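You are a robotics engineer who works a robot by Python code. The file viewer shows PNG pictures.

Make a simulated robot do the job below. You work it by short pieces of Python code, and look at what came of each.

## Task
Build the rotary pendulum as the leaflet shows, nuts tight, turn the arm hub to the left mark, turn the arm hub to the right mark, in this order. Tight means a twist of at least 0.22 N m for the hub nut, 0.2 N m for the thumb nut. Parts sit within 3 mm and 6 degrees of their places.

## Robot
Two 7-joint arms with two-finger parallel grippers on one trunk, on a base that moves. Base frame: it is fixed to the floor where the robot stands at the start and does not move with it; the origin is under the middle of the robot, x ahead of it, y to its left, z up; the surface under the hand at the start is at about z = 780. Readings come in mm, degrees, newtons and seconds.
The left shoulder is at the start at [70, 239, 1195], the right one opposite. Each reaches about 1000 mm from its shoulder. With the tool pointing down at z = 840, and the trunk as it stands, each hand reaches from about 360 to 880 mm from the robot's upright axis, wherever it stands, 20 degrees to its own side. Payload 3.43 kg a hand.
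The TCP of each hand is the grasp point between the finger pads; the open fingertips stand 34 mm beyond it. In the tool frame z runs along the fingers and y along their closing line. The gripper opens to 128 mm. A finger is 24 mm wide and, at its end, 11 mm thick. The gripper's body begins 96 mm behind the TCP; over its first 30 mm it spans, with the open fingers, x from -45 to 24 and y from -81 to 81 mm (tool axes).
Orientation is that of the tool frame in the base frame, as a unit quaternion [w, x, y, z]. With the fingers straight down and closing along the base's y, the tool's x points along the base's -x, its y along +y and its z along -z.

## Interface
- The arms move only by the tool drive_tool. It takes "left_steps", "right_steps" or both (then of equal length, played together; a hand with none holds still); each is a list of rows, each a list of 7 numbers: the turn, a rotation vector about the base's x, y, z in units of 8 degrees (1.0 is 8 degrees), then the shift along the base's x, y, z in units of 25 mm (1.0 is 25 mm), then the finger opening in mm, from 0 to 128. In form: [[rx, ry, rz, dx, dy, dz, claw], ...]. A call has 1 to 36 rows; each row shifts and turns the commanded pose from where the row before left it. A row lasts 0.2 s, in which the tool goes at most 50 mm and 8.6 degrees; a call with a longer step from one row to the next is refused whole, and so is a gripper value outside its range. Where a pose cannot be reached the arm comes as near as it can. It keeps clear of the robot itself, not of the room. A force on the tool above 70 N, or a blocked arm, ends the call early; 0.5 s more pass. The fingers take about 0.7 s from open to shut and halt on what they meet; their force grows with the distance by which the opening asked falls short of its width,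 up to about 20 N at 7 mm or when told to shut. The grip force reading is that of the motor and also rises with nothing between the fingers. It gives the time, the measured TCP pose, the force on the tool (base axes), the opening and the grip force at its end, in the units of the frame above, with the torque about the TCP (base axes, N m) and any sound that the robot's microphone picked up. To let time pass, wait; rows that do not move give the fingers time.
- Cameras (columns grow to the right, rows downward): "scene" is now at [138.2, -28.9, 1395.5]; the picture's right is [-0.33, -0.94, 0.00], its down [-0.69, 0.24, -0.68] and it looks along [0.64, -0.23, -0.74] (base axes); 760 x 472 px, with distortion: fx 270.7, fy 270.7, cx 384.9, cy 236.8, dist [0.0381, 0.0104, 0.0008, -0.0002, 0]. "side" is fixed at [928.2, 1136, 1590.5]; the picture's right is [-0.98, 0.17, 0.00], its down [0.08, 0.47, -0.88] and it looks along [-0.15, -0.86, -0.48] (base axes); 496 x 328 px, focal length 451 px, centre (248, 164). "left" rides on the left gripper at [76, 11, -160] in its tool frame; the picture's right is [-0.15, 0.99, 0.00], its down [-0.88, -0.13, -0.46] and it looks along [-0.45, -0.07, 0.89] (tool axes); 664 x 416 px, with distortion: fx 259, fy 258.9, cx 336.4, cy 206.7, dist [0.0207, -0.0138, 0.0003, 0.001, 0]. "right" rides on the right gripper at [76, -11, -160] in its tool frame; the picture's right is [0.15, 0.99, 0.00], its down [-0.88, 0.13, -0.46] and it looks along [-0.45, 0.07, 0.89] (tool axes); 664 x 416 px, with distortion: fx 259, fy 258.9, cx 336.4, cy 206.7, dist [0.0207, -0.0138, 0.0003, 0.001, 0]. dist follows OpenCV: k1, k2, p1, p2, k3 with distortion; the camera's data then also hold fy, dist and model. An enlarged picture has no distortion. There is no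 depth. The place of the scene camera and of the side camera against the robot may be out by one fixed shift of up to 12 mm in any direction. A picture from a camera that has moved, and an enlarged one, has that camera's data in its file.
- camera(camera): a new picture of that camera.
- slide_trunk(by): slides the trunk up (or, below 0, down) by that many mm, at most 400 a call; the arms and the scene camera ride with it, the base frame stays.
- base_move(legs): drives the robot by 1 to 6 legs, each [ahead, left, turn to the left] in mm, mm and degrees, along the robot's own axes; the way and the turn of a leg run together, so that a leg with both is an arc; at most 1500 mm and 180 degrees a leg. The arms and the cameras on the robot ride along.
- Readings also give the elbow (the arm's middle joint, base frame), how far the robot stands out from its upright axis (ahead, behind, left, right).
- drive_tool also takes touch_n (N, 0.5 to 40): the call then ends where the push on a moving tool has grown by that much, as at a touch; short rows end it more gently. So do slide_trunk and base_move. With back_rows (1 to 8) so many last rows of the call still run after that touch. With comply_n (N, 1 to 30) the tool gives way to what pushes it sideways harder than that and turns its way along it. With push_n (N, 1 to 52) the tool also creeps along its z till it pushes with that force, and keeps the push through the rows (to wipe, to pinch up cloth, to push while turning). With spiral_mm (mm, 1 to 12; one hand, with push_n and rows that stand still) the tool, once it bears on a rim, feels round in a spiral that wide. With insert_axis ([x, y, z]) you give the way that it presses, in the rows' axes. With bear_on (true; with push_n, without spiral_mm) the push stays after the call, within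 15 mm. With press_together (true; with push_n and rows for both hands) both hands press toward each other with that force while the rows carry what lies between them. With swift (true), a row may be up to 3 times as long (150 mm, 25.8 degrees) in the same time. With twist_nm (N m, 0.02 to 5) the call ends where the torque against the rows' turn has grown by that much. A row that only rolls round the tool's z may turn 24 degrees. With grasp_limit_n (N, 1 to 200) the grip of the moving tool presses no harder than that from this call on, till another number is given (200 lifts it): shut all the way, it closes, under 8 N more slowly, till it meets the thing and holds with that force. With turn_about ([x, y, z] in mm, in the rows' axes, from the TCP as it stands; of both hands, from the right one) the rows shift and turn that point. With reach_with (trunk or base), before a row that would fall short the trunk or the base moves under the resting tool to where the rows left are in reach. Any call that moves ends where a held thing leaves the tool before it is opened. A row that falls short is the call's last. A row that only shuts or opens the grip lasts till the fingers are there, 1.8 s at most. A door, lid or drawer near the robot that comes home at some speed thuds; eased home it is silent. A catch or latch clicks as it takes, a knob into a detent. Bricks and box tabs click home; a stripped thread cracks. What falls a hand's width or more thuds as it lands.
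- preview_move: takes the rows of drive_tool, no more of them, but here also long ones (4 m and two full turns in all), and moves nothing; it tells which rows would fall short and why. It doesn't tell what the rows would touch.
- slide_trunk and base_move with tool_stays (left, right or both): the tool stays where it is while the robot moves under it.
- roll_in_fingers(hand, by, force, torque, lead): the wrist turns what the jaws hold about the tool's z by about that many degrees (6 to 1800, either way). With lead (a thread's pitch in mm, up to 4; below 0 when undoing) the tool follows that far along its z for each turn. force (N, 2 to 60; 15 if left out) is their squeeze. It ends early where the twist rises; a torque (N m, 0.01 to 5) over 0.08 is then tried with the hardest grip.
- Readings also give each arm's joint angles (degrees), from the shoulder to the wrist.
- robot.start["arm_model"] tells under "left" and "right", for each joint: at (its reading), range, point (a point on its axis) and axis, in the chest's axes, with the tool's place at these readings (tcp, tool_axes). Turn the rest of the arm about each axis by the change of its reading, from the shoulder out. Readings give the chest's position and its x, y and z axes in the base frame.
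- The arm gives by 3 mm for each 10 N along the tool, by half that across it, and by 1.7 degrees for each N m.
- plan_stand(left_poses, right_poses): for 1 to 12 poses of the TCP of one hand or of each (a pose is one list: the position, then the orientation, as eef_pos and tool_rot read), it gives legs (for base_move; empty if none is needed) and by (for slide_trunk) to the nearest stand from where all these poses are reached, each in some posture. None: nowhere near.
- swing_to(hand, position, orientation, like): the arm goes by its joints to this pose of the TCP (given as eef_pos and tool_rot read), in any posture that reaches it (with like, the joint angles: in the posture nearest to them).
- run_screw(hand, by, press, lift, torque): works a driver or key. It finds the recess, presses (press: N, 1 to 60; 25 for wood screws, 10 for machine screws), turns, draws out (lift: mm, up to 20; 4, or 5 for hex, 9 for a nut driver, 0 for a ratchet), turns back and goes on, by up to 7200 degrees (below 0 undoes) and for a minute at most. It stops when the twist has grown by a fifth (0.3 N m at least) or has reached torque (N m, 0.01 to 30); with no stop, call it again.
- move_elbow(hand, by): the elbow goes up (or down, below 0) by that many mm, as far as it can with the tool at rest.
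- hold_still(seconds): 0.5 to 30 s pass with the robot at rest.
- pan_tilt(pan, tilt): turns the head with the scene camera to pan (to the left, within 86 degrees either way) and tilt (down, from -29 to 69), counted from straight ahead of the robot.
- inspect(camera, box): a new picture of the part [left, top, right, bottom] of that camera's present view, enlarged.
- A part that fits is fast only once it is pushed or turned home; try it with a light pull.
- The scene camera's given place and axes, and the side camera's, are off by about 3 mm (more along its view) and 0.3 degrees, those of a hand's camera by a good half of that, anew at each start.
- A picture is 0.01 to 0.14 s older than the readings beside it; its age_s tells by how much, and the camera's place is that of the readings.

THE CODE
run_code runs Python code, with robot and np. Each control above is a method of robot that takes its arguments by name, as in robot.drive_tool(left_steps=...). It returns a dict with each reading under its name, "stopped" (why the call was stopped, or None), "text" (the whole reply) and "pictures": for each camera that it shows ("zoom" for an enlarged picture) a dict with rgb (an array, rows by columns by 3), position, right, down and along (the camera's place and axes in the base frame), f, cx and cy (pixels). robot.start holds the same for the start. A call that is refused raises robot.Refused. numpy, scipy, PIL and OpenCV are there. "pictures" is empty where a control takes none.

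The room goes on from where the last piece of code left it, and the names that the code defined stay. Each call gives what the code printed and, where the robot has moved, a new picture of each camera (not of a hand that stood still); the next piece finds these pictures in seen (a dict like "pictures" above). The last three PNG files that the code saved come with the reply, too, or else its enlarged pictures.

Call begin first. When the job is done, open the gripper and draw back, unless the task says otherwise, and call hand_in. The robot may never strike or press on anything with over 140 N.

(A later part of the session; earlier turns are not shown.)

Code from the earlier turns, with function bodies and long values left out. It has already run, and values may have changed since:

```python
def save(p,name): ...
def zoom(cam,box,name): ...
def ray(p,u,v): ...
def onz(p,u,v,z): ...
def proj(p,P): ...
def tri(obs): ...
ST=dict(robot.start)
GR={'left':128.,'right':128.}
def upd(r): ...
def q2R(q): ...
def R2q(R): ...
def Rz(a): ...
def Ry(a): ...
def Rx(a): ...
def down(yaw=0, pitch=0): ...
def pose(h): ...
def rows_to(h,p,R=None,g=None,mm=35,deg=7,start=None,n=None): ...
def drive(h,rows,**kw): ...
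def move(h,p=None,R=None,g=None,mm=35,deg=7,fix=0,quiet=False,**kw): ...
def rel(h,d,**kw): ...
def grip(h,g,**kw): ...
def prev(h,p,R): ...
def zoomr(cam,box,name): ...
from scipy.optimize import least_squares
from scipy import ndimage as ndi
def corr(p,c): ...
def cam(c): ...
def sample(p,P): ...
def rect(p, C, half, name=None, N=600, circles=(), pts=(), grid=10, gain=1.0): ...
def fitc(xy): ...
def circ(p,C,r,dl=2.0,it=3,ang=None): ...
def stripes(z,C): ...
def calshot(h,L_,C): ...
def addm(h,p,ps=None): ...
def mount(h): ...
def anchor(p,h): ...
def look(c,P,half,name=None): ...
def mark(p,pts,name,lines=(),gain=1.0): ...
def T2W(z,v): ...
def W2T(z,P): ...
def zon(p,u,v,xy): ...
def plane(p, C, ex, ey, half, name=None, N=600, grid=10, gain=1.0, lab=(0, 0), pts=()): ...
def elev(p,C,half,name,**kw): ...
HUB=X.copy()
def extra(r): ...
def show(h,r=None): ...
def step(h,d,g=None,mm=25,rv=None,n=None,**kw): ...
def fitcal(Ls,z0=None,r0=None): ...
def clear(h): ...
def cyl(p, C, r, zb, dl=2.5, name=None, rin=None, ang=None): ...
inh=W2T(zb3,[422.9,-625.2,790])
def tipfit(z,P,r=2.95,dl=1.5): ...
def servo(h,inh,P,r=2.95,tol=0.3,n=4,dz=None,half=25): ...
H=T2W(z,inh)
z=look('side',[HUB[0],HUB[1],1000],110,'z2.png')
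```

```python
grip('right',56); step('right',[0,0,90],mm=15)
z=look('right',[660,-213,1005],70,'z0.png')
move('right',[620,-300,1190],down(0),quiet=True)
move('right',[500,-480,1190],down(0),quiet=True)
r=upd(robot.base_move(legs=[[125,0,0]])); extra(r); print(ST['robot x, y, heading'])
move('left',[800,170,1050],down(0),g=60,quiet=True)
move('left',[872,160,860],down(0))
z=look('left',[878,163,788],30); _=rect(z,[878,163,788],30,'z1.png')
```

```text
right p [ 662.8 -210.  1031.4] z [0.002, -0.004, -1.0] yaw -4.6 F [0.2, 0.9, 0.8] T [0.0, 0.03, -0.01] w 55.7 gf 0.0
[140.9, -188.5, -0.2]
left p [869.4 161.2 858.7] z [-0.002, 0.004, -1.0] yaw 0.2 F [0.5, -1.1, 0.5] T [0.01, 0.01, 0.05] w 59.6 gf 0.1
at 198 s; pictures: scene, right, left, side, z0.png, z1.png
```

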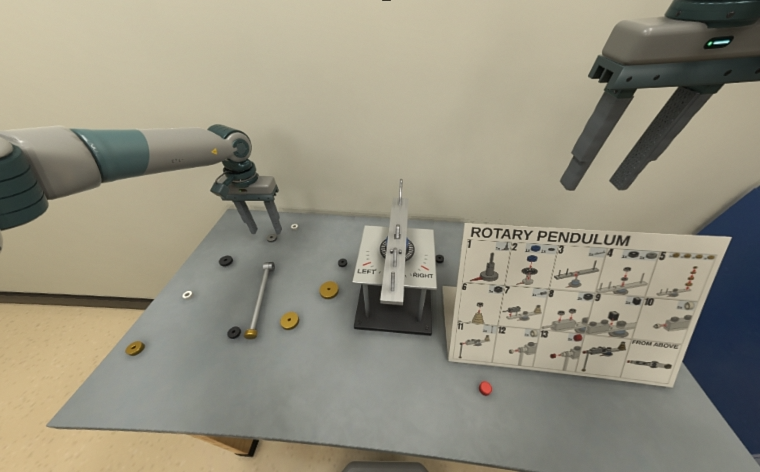

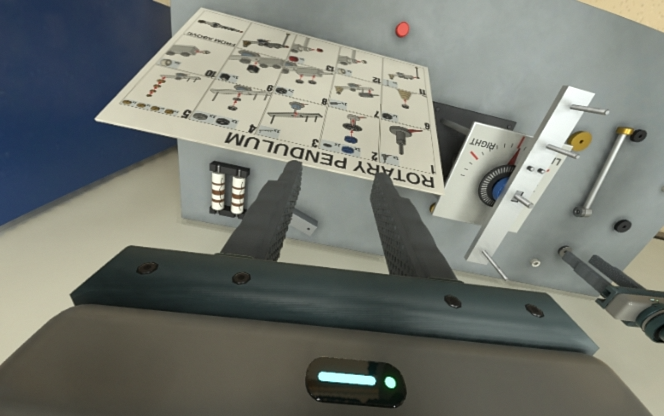

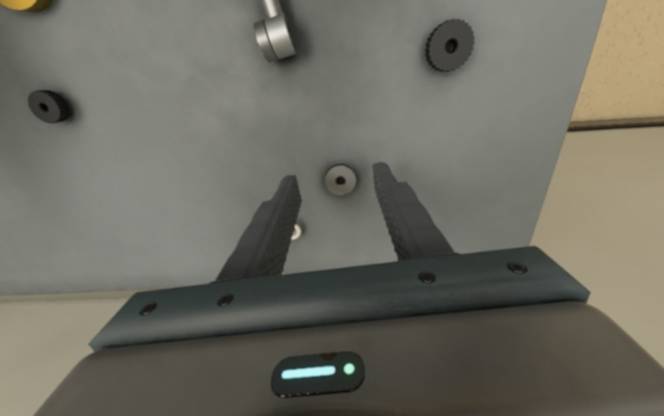

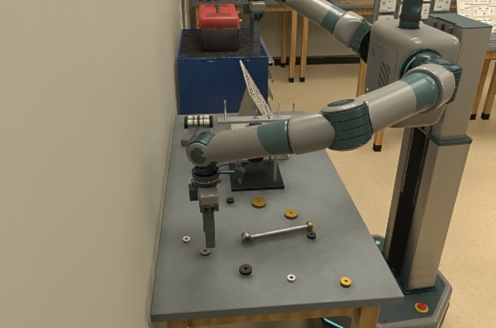

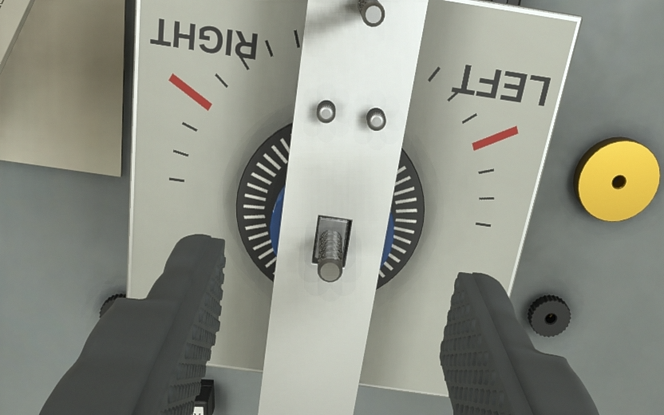

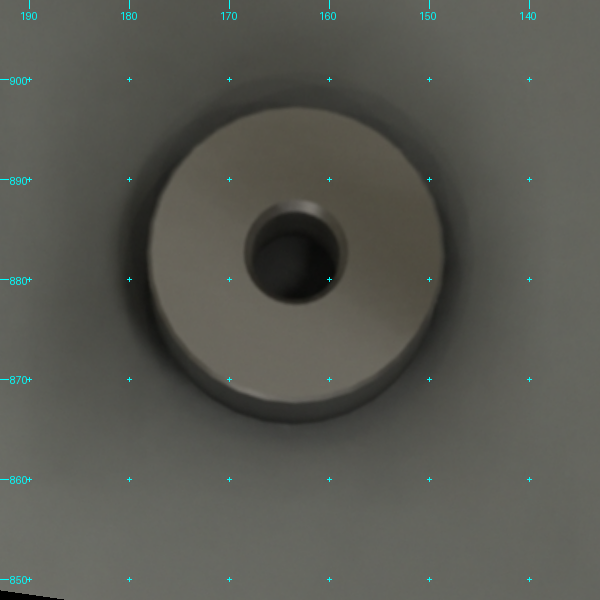

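```python
def fingers_free_angles(h):
    return np.r_[np.arange(-45,46,3),np.arange(135,226,3)]
def pick_round(h,C,r,ztcp=815.0,rin=None,gap=16,fixz=True,lift=40):
    C=np.array(C,float)
    for zt in (838,822):
        z=look(h,C,30); C1,r1,e=circ(z,C,r,2.0); print('  seen',C1,r1,e,'tcp',z['tcp'])
        if abs(r1-r)>0.8 or np.linalg.norm(C1-C)>4: print('DOUBT'); save(z,'z0.png'); return None
        C=C1
        step(h,[C[0]-z['tcp'][0],C[1]-z['tcp'][1],zt-z['tcp'][2]],g=2*r+(gap+10 if zt>830 else gap),mm=10)
    z=look(h,C,30); C,r1,e=circ(z,C,r,1.5); print('  seen',C,r1,e,'tcp',z['tcp'])
    step(h,[C[0]-z['tcp'][0],C[1]-z['tcp'][1],ztcp-z['tcp'][2]],mm=2,touch_n=3); show(h)
    grip(h,0)
    z=look(h,C,25)
    C1,r1,e=circ(z,C,r,1.5); inh=W2T(z,C1); print('  held',C1,r1,e,'inh',inh)
    if rin: C2,r2,e=circ(z,C1,rin,0.8); print('  hole',C2,r2,e,W2T(z,C2))
    mark(z,[C1],'z0.png',gain=1.5)
    step(h,[0,0,lift],mm=10)
    return inh
C,rr,e=cyl(z,[882.4,163.3,788],14.7,780); print(C,rr,e)
zN=look('left',[783,258,792],30); _=rect(zN,[783,258,794],30,'z1.png',gain=1.6)
inh=pick_round('left',[882.4,163.3,788],14.7,rin=5.2)
```

```text
[882.84 163.35 787.1 ] 14.8 0.048
  seen [882.5  163.44 788.  ] 14.76 0.044 tcp [869.85 161.   858.9 ]
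  seen [882.05 163.27 788.  ] 14.81 0.044 tcp [881.97 161.73 838.72]
  seen [881.84 164.38 788.  ] 14.72 0.047 tcp [883.03 164.81 820.9 ]
left p [881.4 163.6 814.2] z [-0.004, 0.004, -1.0] yaw 0.2 F [-0.7, 0.0, -0.2] T [0.0, 0.0, -0.03] w 45.5 gf 0.1
left p [881.4 163.4 814. ] z [-0.004, 0.004, -1.0] yaw 0.2 F [-0.6, 0.2, 0.1] T [0.0, -0.01, 0.01] w 28.6 gf 20.1
  held [882.35 163.29 788.  ] 14.68 0.047 inh [-0.37  0.12 25.85]
  hole [882.58 163.24 788.  ] 5.19 0.001 [-0.6   0.06 25.84]
at 203 s; pictures: scene, left, side, z1.png, z0.png
```

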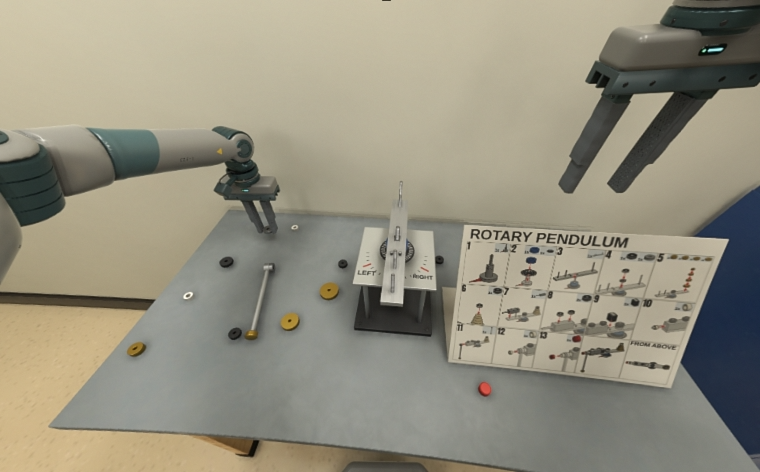

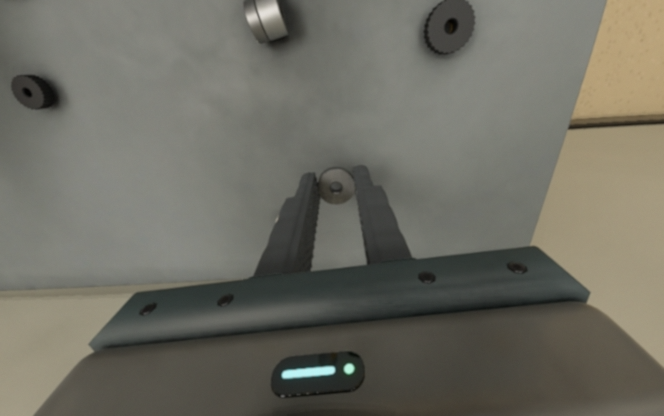

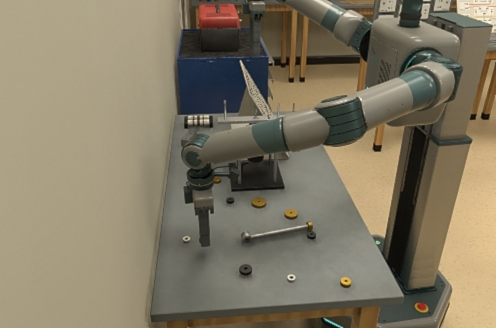

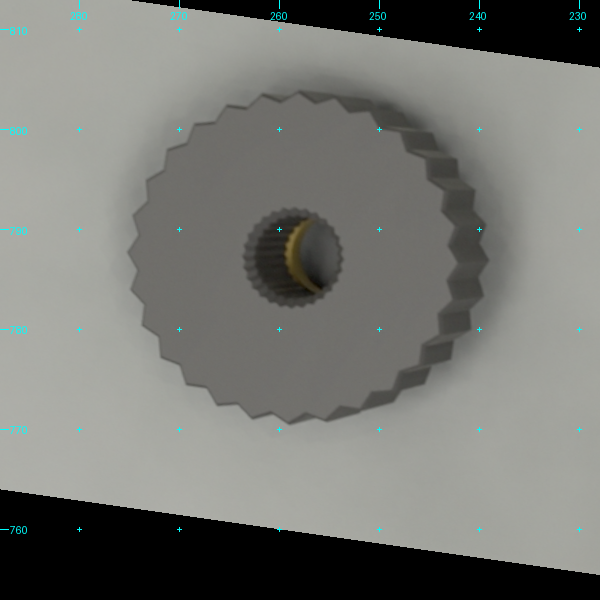

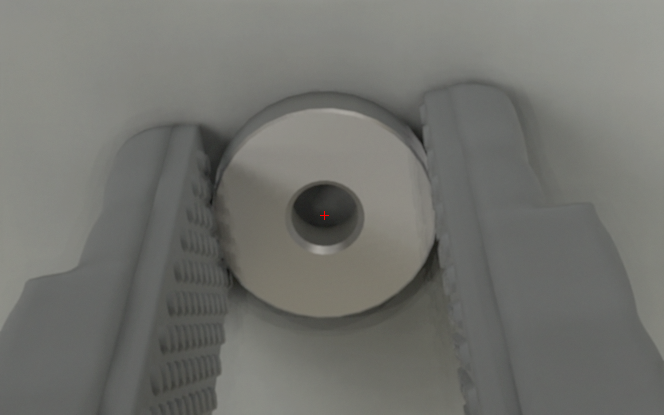

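```python
def meanF(h,s=0.6):
    upd(robot.hold_still(seconds=s)); return np.array(ST[h+'_mean force'])
def align(h,inh,P,dzabove,n=4,tol=0.5):
    # bring the held point to P + dz, by the picture-anchored pose
    for i in range(n):
        z=look(h,P,30); H=T2W(z,inh); d=np.array(P)+[0,0,dzabove]-H
        print('  align d',d)
        if np.linalg.norm(d[:2])<tol and abs(d[2])<1.5: break
        step(h,d*(1 if np.linalg.norm(d)>3 else 0.7),mm=6)
    return z
inh=np.array([-0.5,0.1,25.85]); inb=inh+[0,0,8]
TIP=np.array([672.4,-212.7,1035.8])
move('left',[800,60,1140],down(0),quiet=True)
Rb=down(-4.6)
move('left',TIP+[22,0,70]-Rb.apply(inb),Rb,quiet=True)
move('left',TIP+[22,0,6]-Rb.apply(inb),Rb,mm=15)
z=look('left',TIP,30,'z0.png'); print(tipfit(z,TIP))
step('left',[-20,0,0],mm=8)
z=align('left',inb,TIP,3); save(z,'z1.png')
z=look('side',TIP,40,'z2.png')
```

```text
left p [ 693.7 -215.2 1077.5] z [0.002, -0.004, -1.0] yaw -4.7 F [0.0, -0.3, 0.3] T [-0.01, -0.04, 0.0] w 28.6 gf 19.6
(array([ 673.19, -213.64, 1035.8 ]), 3.23, 0.089)
  align d [-2.05  1.26 -4.2 ]
  align d [0.32 0.77 0.52]
  align d [-0.04 -0.35 -0.13]
at 212 s; pictures: scene, left, side, z0.png, z1.png, z2.png
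```

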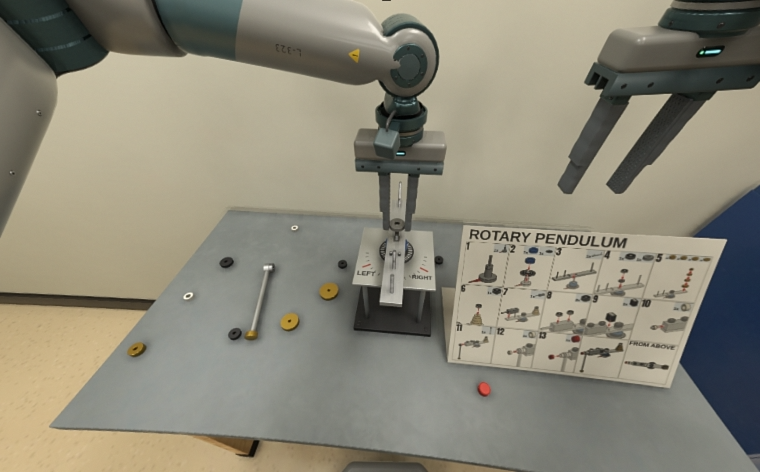

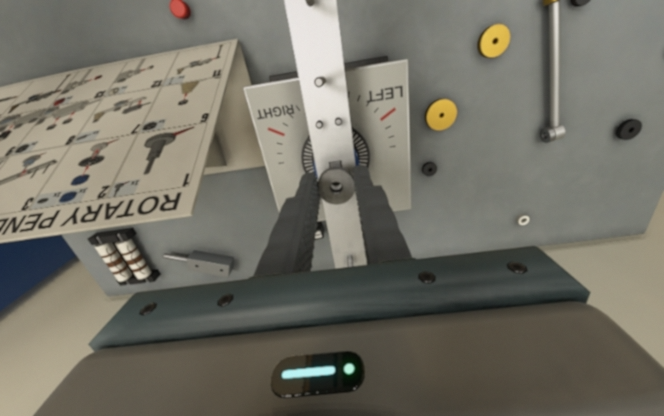

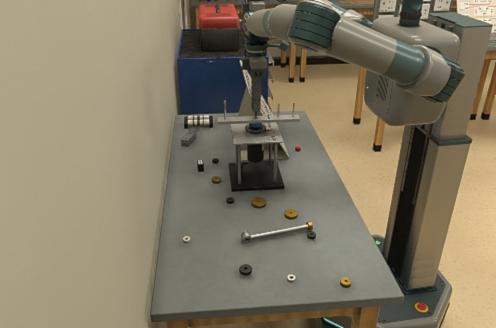

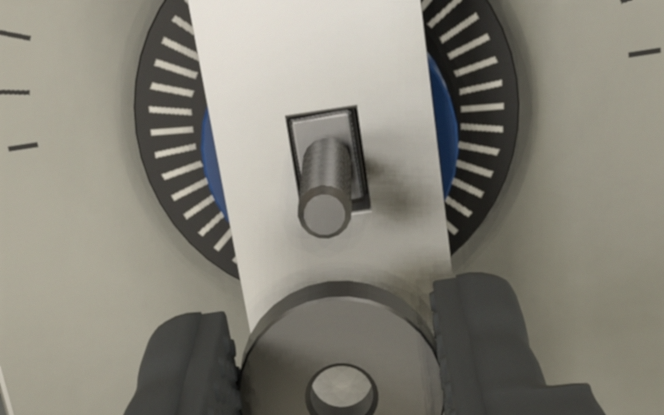

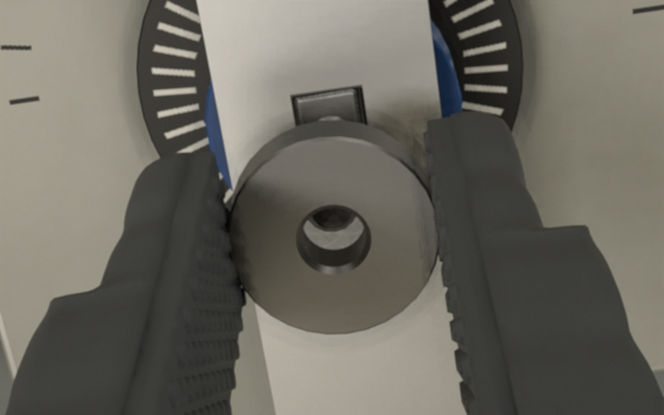

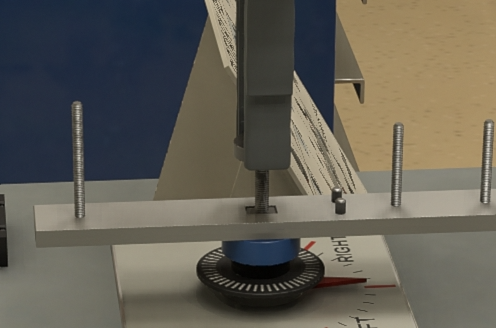

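```python
def slide_on(h,zend,tn=4,tries=5,F0=(0,0,0),mm=1.5,over=3):
    for i in range(tries):
        zc=pose(h)[0][2]
        r=step(h,[0,0,zend-over-zc],mm=mm if zc-zend<50 else 2.5,touch_n=tn); st=r['stopped']
        F=meanF(h)-F0; p=pose(h)[0]; print('  at',p,'to go %.1f'%(p[2]-zend),'F',F)
        if p[2]-zend<1.5: return True
        if np.linalg.norm(F[:2])>0.5:
            d=F[:2]/np.linalg.norm(F[:2])*min(0.35+0.15*np.linalg.norm(F[:2]),1.0); step(h,[d[0],d[1],0])
        else:
            tn+=2
    return False
ok=slide_on('left',1005.5+33.85); print(ok)
z=look('left',TIP,30,'z0.png')
z=look('scene',TIP-[0,0,20],40,'z1.png')
```

```text
>> stopped in row 25 (left hand): the force on the tool changed by as much as was asked; the commanded pose now lies on the row's line, as far along as the tool got
  at [ 672.2 -211.  1040.8] to go 1.5 F [-0.69  0.4  -0.35]
True
at 218 s; pictures: scene, left, side, z0.png, z1.png
```

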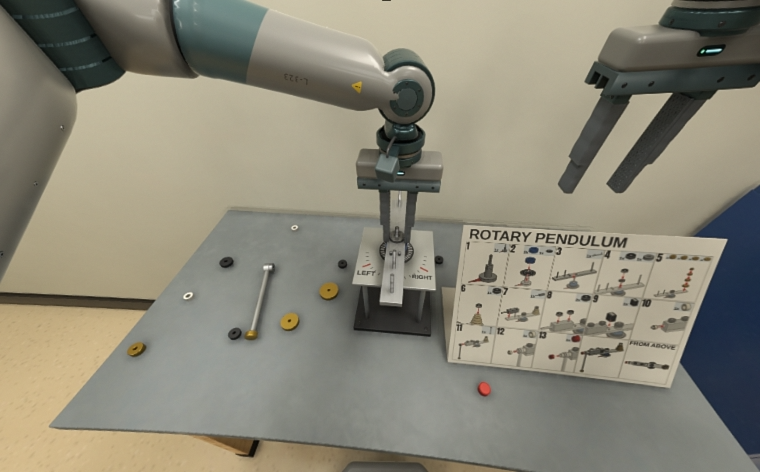

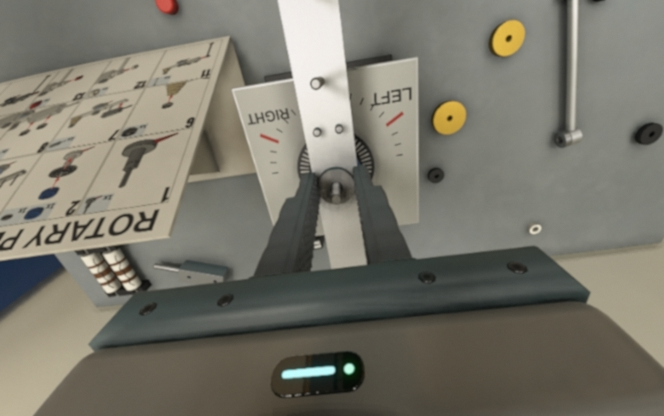

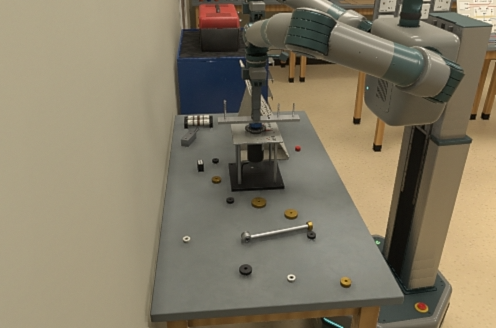

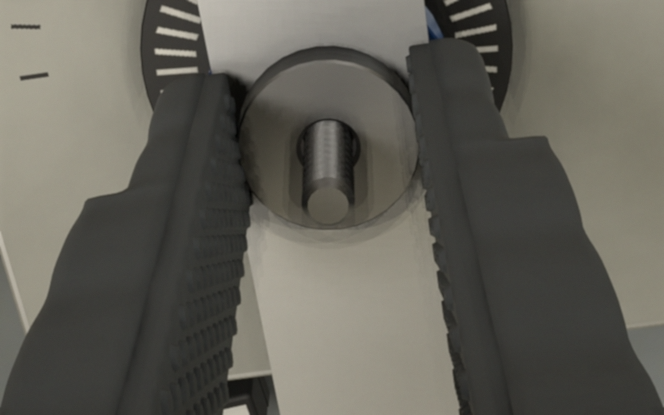

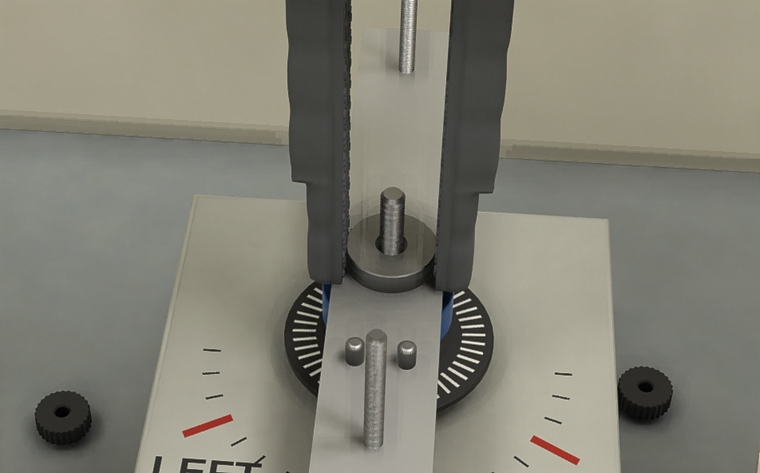

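```python
grip('left',46); step('left',[0,0,95],mm=15)
move('left',[740,100,1130],down(0),quiet=True)
move('left',[830,250,900],down(0),g=60,quiet=True)
zN2=look('left',[787,258,792],30)
move('left',[780,258,855],down(0))
z=look('left',[787,258,792],30,'z0.png')
def hole2(zs,C,r,dl=1.2):
    obs=[]
    for q in zs:
        C1,r1,e=circ(q,C,r,dl); print('  ',C1,r1,e); obs.append((q,*proj(q,C1)))
    return tri(obs)
print(hole2([zN,zN2,z],[787.3,258.6,794],4.9))
_=rect(z,[787,258,794],25,'z1.png',gain=1.6,grid=5)
zs=look('side',[787,258,790],30,'z2.png')
```

```text
left p [ 672.4 -211.1 1041. ] z [-0.0, -0.002, -1.0] yaw -4.7 F [-0.3, 0.0, 0.2] T [0.01, 0.01, -0.02] w 45.6 gf 0.1
left p [782.3 256.9 853.6] z [0.004, 0.0, -1.0] yaw 0.1 F [-0.1, -0.2, -0.2] T [0.0, 0.0, 0.0] w 59.6 gf 0.0
   [787.23 258.69 794.  ] 4.96 0.053
   [787.59 259.59 794.  ] 4.97 0.053
   [786.87 259.46 794.  ] 4.42 0.095
(array([787.48, 259.43, 792.44]), [0.32, 0.35, 0.04])
at 228 s; pictures: scene, left, side, z0.png, z1.png, z2.png
```

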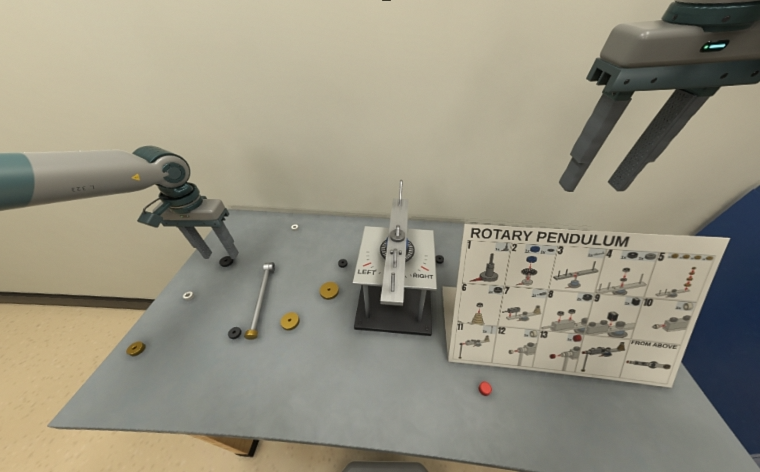

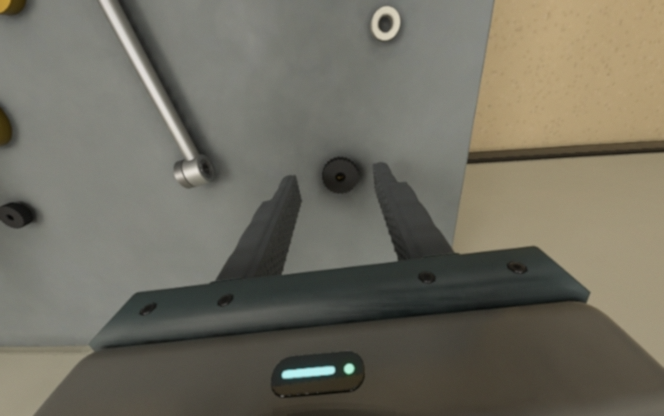

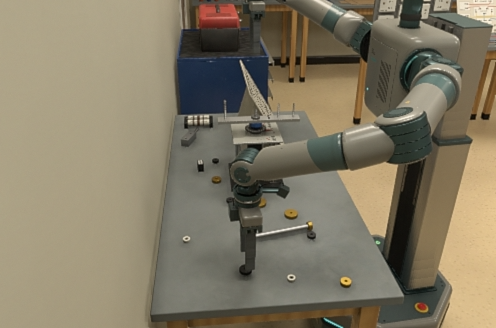

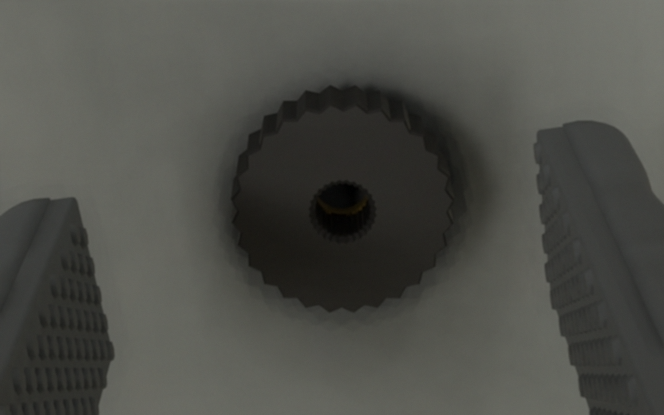

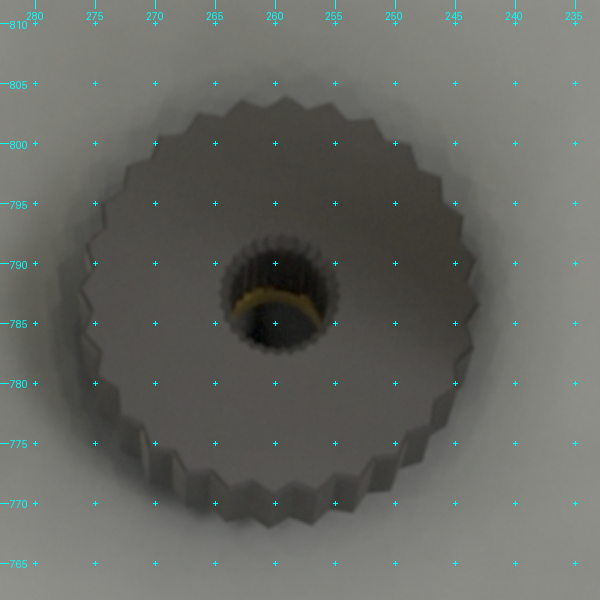

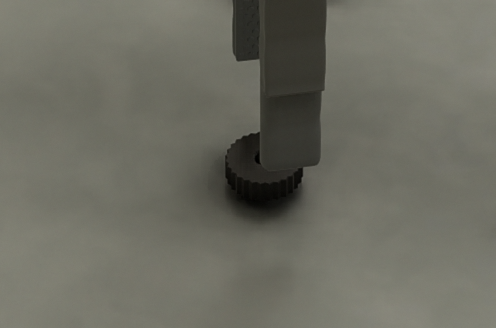

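```python
def knurl(p,C,r,dl=1.6,ang=None):
    # centre of a knurled top: plain least squares on the far and side outline plus the bore
    C=np.array(C,float)
    a=np.radians(np.arange(0,360,1.5) if ang is None else ang); U=np.stack([np.cos(a),np.sin(a),0*a],1)
    for k in range(3):
        t=np.arange(-dl,dl,0.05)
        im=np.log(sample(p,C+U[:,None,:]*(r+t)[None,:,None])+8)
        g=np.linalg.norm(ndi.gaussian_filter1d(im,2,axis=1,order=1),axis=2)
        xy=C[:2]+U[:,:2]*(r+t[g.argmax(1)])[:,None]
        s=least_squares(lambda x:np.linalg.norm(xy-x[:2],axis=1)-x[2],np.r_[C[:2],r],loss='soft_l1',f_scale=0.4)
        C[:2]=s.x[:2]; r=s.x[2]; dl=max(dl*0.7,0.9)
    return C,round(float(r),2),round(float(np.median(abs(s.fun))),2)
for q in (zN,zN2,z): print(knurl(q,[787.3,259.3,794],16))
_circ=circ
def pick_nut(h,C,r,ztcp=816.0,gap=14,lift=40):
    C=np.array(C,float)
    for zt in (838,822):
        z=look(h,C,30); C1,r1,e=knurl(z,C,r); print('  seen',C1,r1,e,'tcp',z['tcp'])
        if abs(r1-r)>0.8 or np.linalg.norm(C1-C)>4: print('DOUBT'); save(z,'z0.png'); return None
        C=C1
        step(h,[C[0]-z['tcp'][0],C[1]-z['tcp'][1],zt-z['tcp'][2]],g=2*r+(gap+10 if zt>830 else gap),mm=10)
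    z=look(h,C,30); C,r1,e=knurl(z,C,r); print('  seen',C,r1,e,'tcp',z['tcp'])
    step(h,[0.8*(C[0]-z['tcp'][0]),0.8*(C[1]-z['tcp'][1]),ztcp-z['tcp'][2]],mm=2,touch_n=3)
    for i in range(3):
        z=look(h,C,30); C,r1,e=knurl(z,C,r); d=-z['Rt'].apply([0,0,z['tcp'][2]-C[2]])+C-z['tcp']; print('  off',d)
        if np.linalg.norm(d[:2])<0.45: break
        step(h,[0.8*d[0],0.8*d[1],0])
    grip(h,0)
    z=look(h,C,25)
    C1,r1,e=knurl(z,C,r); inh=W2T(z,C1); print('  held',C1,r1,e,'inh',inh)
    rect(z,C1,20,'z0.png',gain=2,grid=5,circles=[(C1[0],C1[1],r1)],pts=[C1[:2]])
    step(h,[0,0,lift],mm=10)
    return inh
inh=pick_nut('left',[787.3,259.4,794],16)
```

```text
(array([787.13, 258.76, 794.  ]), 16.13, 0.26)
(array([787.46, 259.44, 794.  ]), 16.37, 0.27)
(array([787.47, 259.61, 794.  ]), 16.12, 0.26)
  seen [787.47 259.57 794.  ] 16.12 0.28 tcp [782.07 256.74 853.59]
  seen [786.79 260.   794.  ] 16.12 0.29 tcp [787.34 260.18 837.56]
  seen [787.   259.07 794.  ] 16.12 0.26 tcp [786.88 258.43 823.29]
  off [ 0.1   0.85 -0.  ]
  off [ 0.2   0.58 -0.  ]
  off [ 0.16 -0.59 -0.  ]
left p [786.5 260.  815.7] z [0.0, -0.002, -1.0] yaw 0.2 F [0.4, 0.6, 0.5] T [0.01, -0.03, 0.01] w 32.9 gf 20.4
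  held [785.96 259.56 794.  ] 16.15 0.26 inh [ 0.34  0.02 22.2 ]
at 234 s; pictures: scene, left, side, z0.png
```

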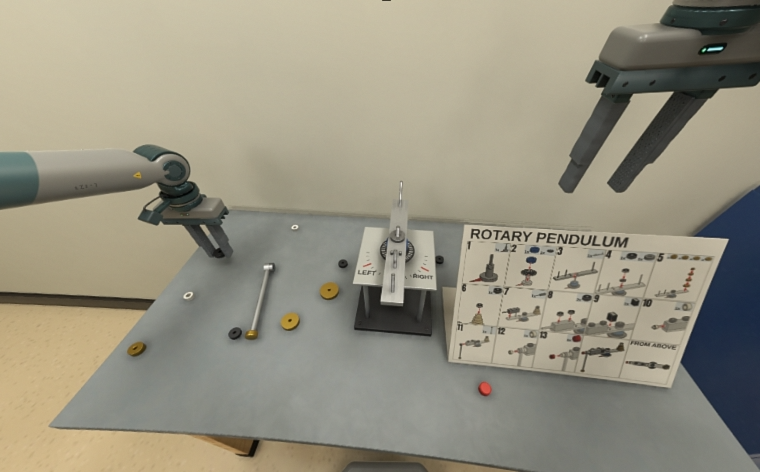

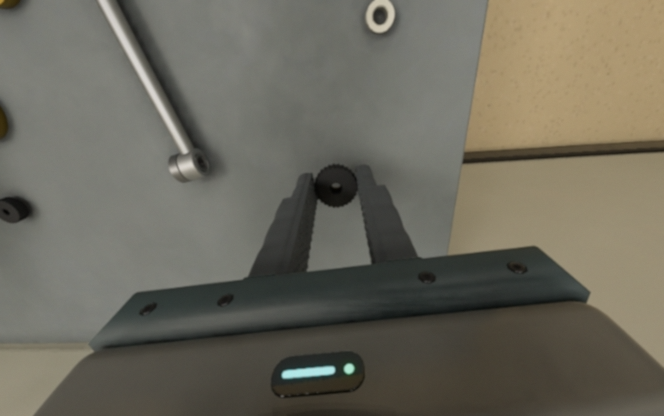

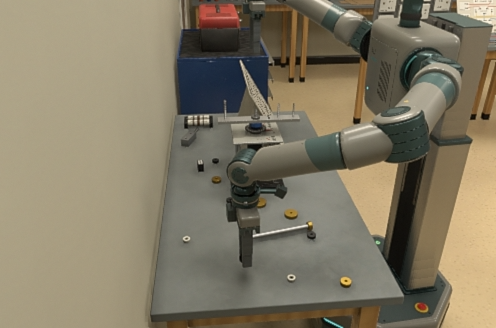

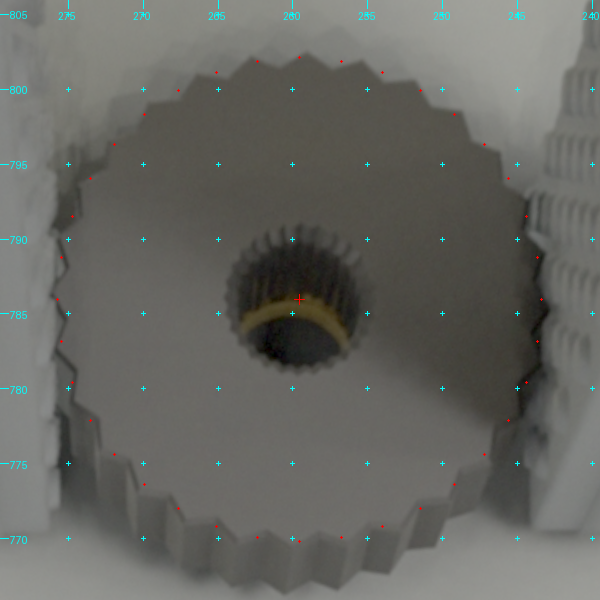

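```python
inN=np.array([0.3,0.0,22.2]); inb=inN+[0,0,14]
move('left',[760,120,1140],down(0),quiet=True)
r=upd(robot.base_move(legs=[[-130,0,0]])); extra(r); print(ST['robot x, y, heading'])
HC=np.array([672.4,-212.9]); AY=-4.6
def barpt(s,t=0,z=1005.5,ay=None):
    a=np.radians(AY if ay is None else ay); u=-np.array([np.cos(a),np.sin(a)]); v=np.array([-np.sin(a),np.cos(a)])
    return np.r_[HC+s*u+t*v,z]
Rh=down(AY,35); Ph=barpt(130,0,1000)-Rh.apply([0,0,24]); print(Ph)
move('right',[470,-330,1170],down(0,15),g=70,quiet=True)
prev('right',Ph-Rh.apply([0,0,90]),Rh)
move('right',Ph-Rh.apply([0,0,90]),Rh); print(ST['right_elbow'],ST['right_joint angles'])
prev('right',Ph,Rh)
z=look('right',barpt(80),80,'z0.png')
```

```text
[7.2, -190.8, 0.0]
[ 529.1  -201.37 1019.66]
every row is in reach
right p [ 478.5 -196.7 1095.5] z [0.571, -0.047, -0.82] yaw -4.8 F [-0.4, 0.0, 0.3] T [-0.03, 0.01, -0.02] w 69.6 gf 0.0
[458.6, -487.9, 1392.5] [117.8, 11.8, -97.4, 134.0, -99.9, 90.9, -53.2]
every row is in reach
at 242 s; pictures: scene, right, left, side, z0.png
```

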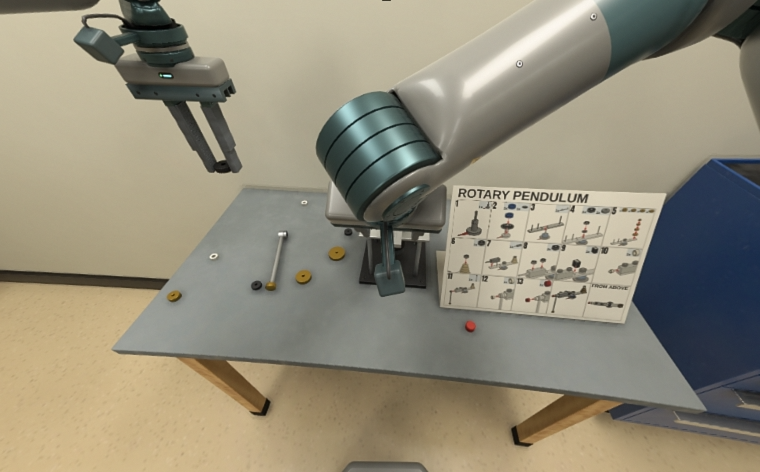

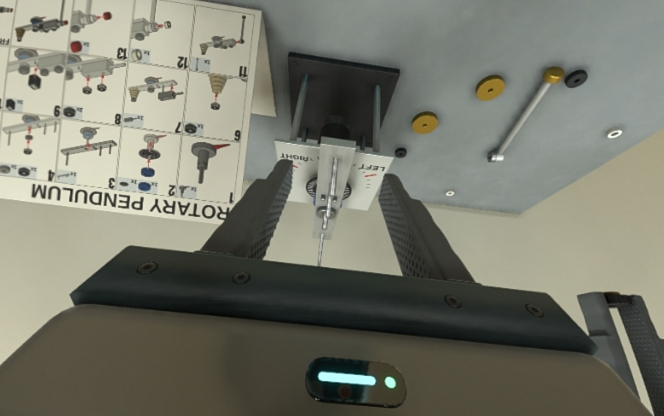

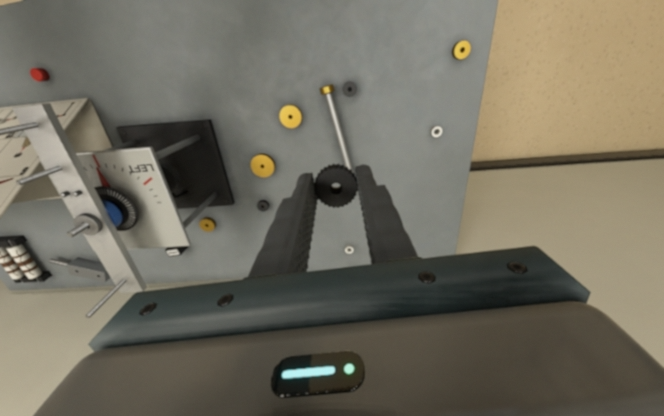

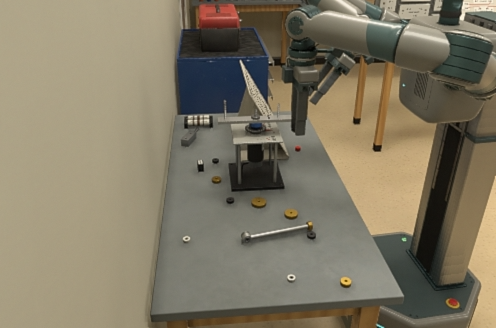

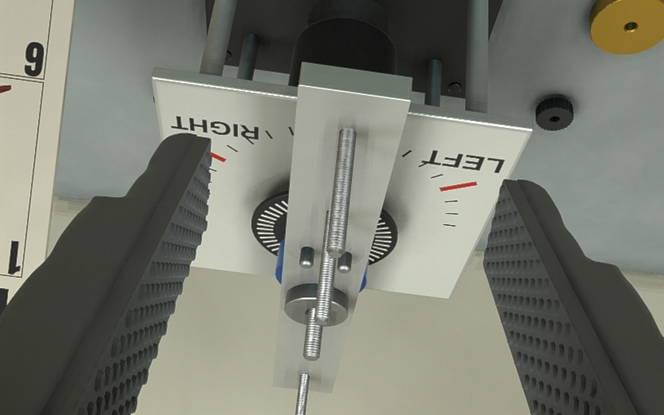

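```python
A=onz(z,298,84,1005.5); B=onz(z,411,99,1005.5); M=(A+B)/2; print(A,B,M,np.degrees(np.arctan2(*(HC-M[:2])[::-1])))
AY=np.degrees(np.arctan2(*(HC-M[:2])[::-1]))
Rh=down(AY,35); Ph=barpt(130,0,1000)-Rh.apply([0,0,24])
move('right',Ph-Rh.apply([0,0,30]),Rh,mm=15,g=56,quiet=True)
move('right',Ph,Rh,mm=5,touch_n=4)
z=look('right',barpt(130),40,'z0.png')
```

```text
[ 526.31 -218.99 1005.5 ] [ 528.64 -183.29 1005.5 ] [ 527.47 -201.14 1005.5 ] -4.637920039212525
right p [ 528.8 -200.8 1020.9] z [0.571, -0.044, -0.82] yaw -4.3 F [0.6, 0.4, -0.2] T [-0.01, 0.0, 0.02] w 55.2 gf 0.0
at 245 s; pictures: scene, right, side, z0.png
```

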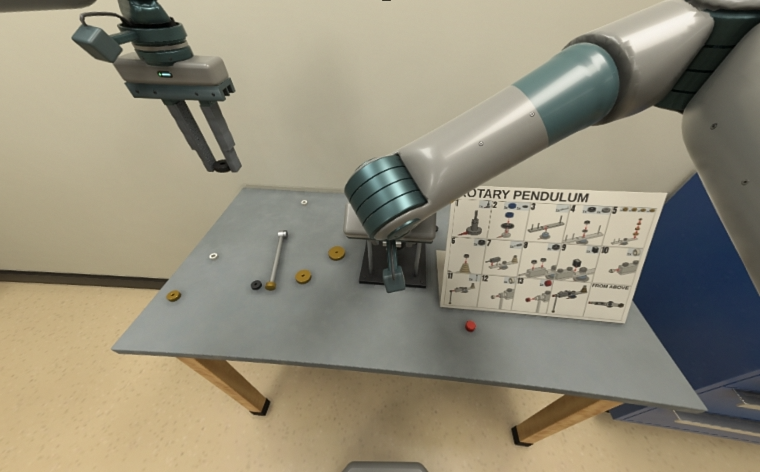

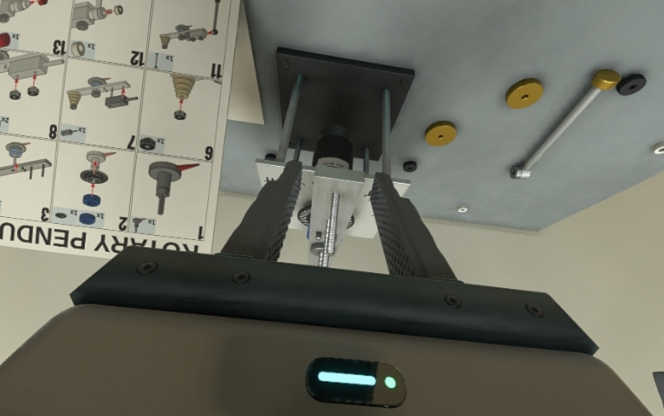

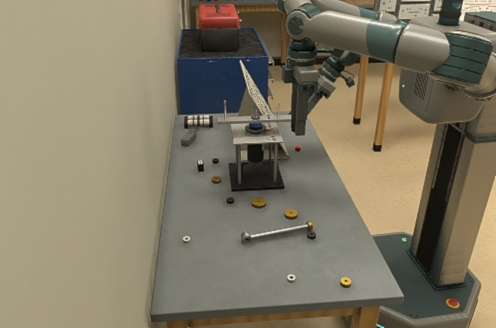

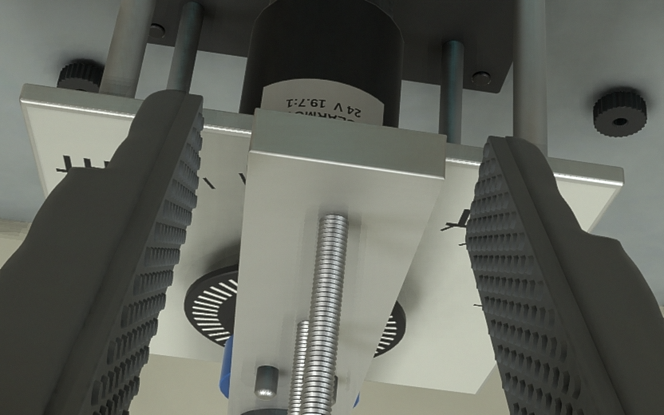

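```python
grip('right',37.5)
def roll_to(h,yaw0,yaw1,**kw):
    n=int(np.ceil(abs(yaw1-yaw0)/20)); 
    return drive(h,[[0,0,(yaw1-yaw0)/n/8,0,0,0,GR[h]]]*n,**kw)
move('left',[680,-20,1150],down(0),quiet=True)
r=roll_to('left',0,250); print([l for l in r['text'].split('\n') if 'allow' in l]); show('left')
Rb=down(250); off=Rb.apply([-24,0,0])
move('left',TIP+off+[0,0,70]-Rb.apply(inb),Rb,quiet=True)
r=move('left',TIP+off+[0,0,8]-Rb.apply(inb),Rb,mm=15); print([l for l in r['text'].split('\n') if 'allow' in l]); show('right')
z=look('left',TIP,30,'z0.png'); print(tipfit(z,TIP))
```

```text
right p [ 529.6 -200.7 1020.3] z [0.574, -0.039, -0.818] yaw -4.4 F [0.8, -0.1, -0.6] T [0.03, 0.01, -0.01] w 37.9 gf 0.0
["left joints allow a turn about the tool's z of: [290.0, -70.0]"]
left p [ 680.3  -22.1 1148.8] z [0.001, -0.004, -1.0] yaw -110.1 F [-0.3, 0.1, 0.4] T [-0.01, 0.0, -0.01] w 32.9 gf 20.2
left p [ 665.8 -237.  1078.9] z [0.005, 0.003, -1.0] yaw -110.1 F [0.5, -0.4, -0.8] T [0.03, 0.0, 0.03] w 32.9 gf 20.2
["left joints allow a turn about the tool's z of: [300.0, -60.0]"]
right p [ 530.6 -202.7 1020.2] z [0.576, -0.04, -0.816] yaw -4.4 F [0.1, -0.9, 0.2] T [-0.04, -0.01, 0.01] w 37.9 gf 0.1
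(array([ 672.22, -212.85, 1035.8 ]), 3.25, 0.079)
at 255 s; pictures: scene, right, left, side, z0.png
```

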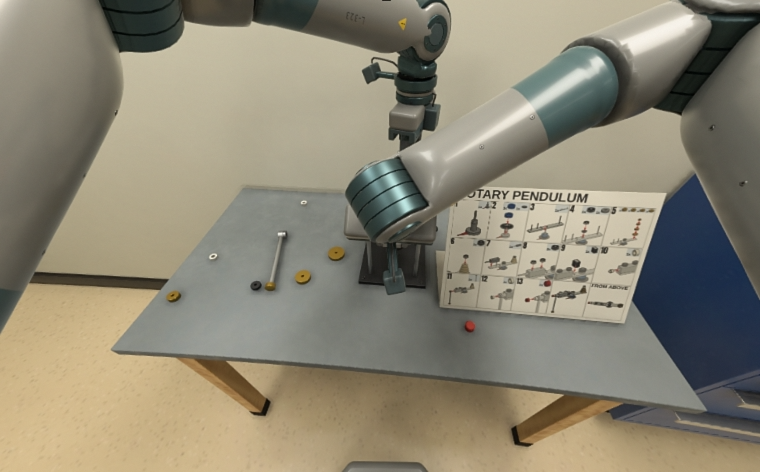

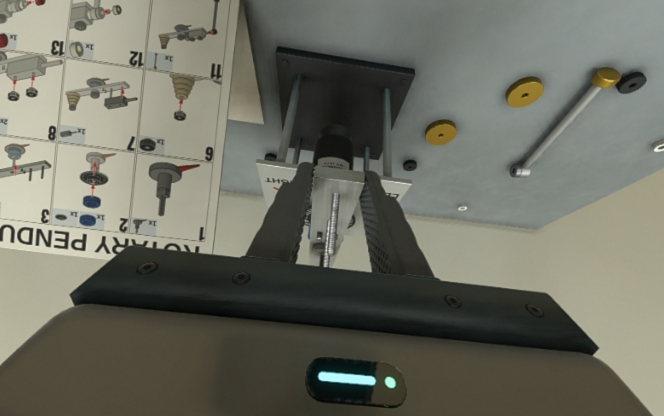

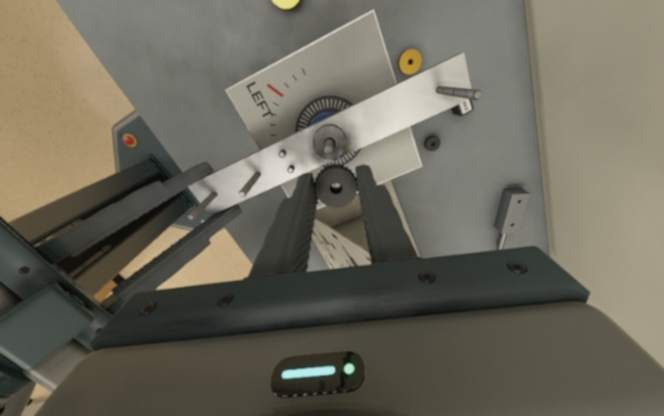

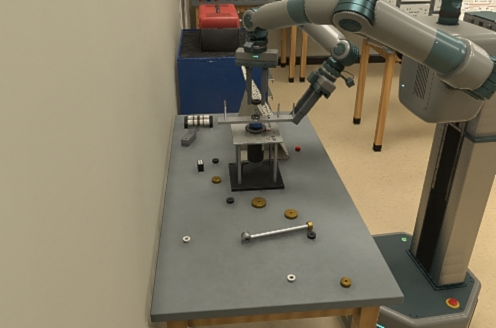

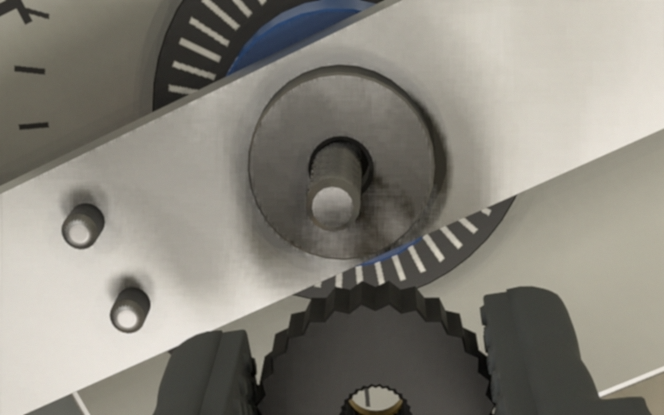

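```python
TIP=np.array([672.4,-212.9,1035.8])
step('left',-off*0.95,mm=8)
z=align('left',inb,TIP,3,n=5,tol=0.4)
step('left',[0,0,-12],mm=0.8,touch_n=3); F=meanF('left'); show('left'); print(F)
z=look('left',TIP,25,'z0.png'); print('nut bottom',T2W(z,inb))
z=look('side',TIP,40,'z1.png')
```

```text
align d [-1.87  3.96 -4.5 ]
  align d [-1.04 -1.99 -0.56]
  align d [-0.44  0.01  0.53]
  align d [-0.33  1.02 -0.49]
  align d [0.77 1.09 0.23]
left p [ 672.4 -212.6 1062.8] z [0.004, 0.001, -1.0] yaw -110.1 F [-0.8, -2.4, -0.2] T [-0.04, 0.03, 0.0] w 32.9 gf 20.1
[-0.58 -1.52  0.49]
nut bottom [ 672.72 -212.57 1026.68]
at 263 s; pictures: scene, left, side, z0.png, z1.png
```

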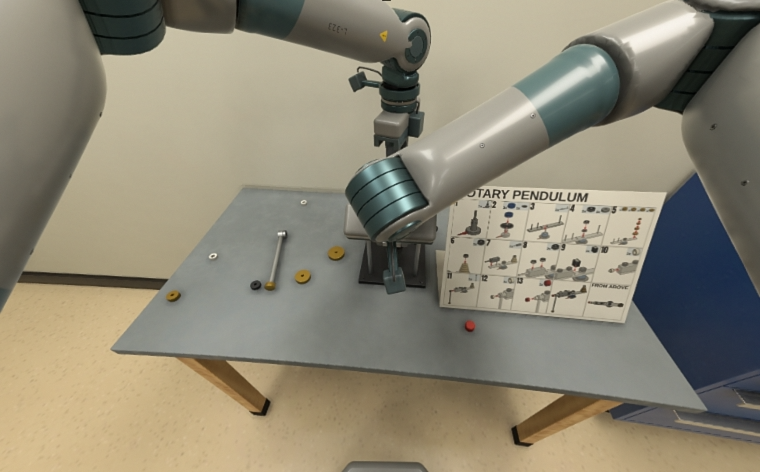

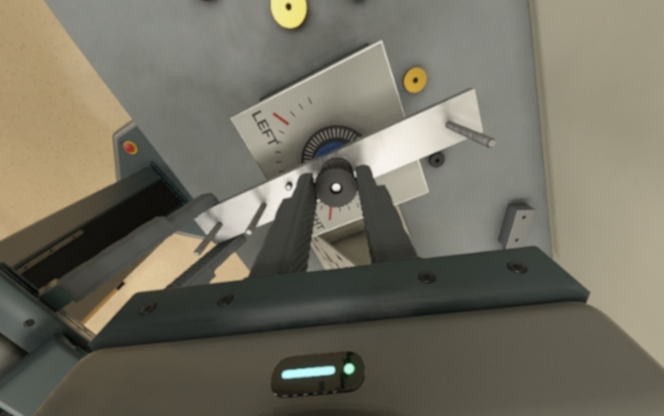

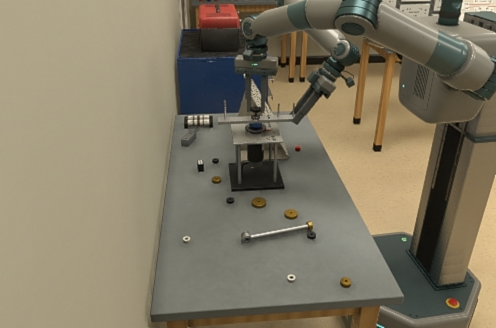

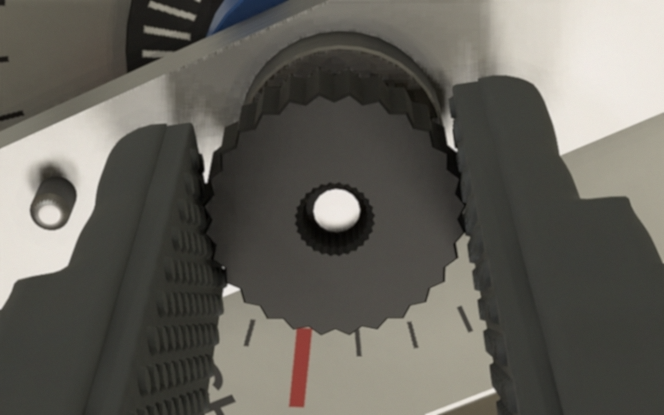

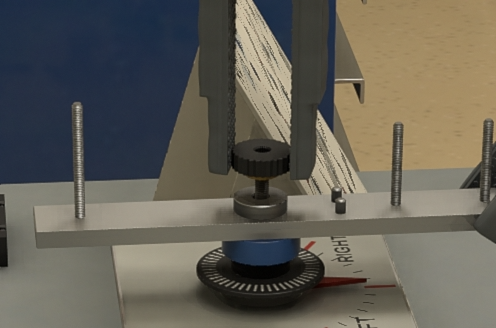

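```python
step('left',[-0.15,-0.4,0])
step('left',[0,0,-15],mm=0.8,touch_n=3); F=meanF('left'); show('left'); print(F)
z=look('left',TIP,25,'z0.png'); print('nut bottom',T2W(z,inb))
z=look('side',TIP,40,'z1.png')
```

```text
>> stopped in row 13 (left hand): the force on the tool changed by as much as was asked; the commanded pose now lies on the row's line, as far along as the tool got
left p [ 671.4 -213.2 1054.9] z [0.004, 0.001, -1.0] yaw -110.1 F [2.2, -2.1, 1.1] T [-0.11, 0.04, -0.02] w 32.9 gf 19.8
[ 1.09 -2.17  0.36]
nut bottom [ 672.25 -212.01 1018.6 ]
at 267 s; pictures: scene, left, side, z0.png, z1.png
```

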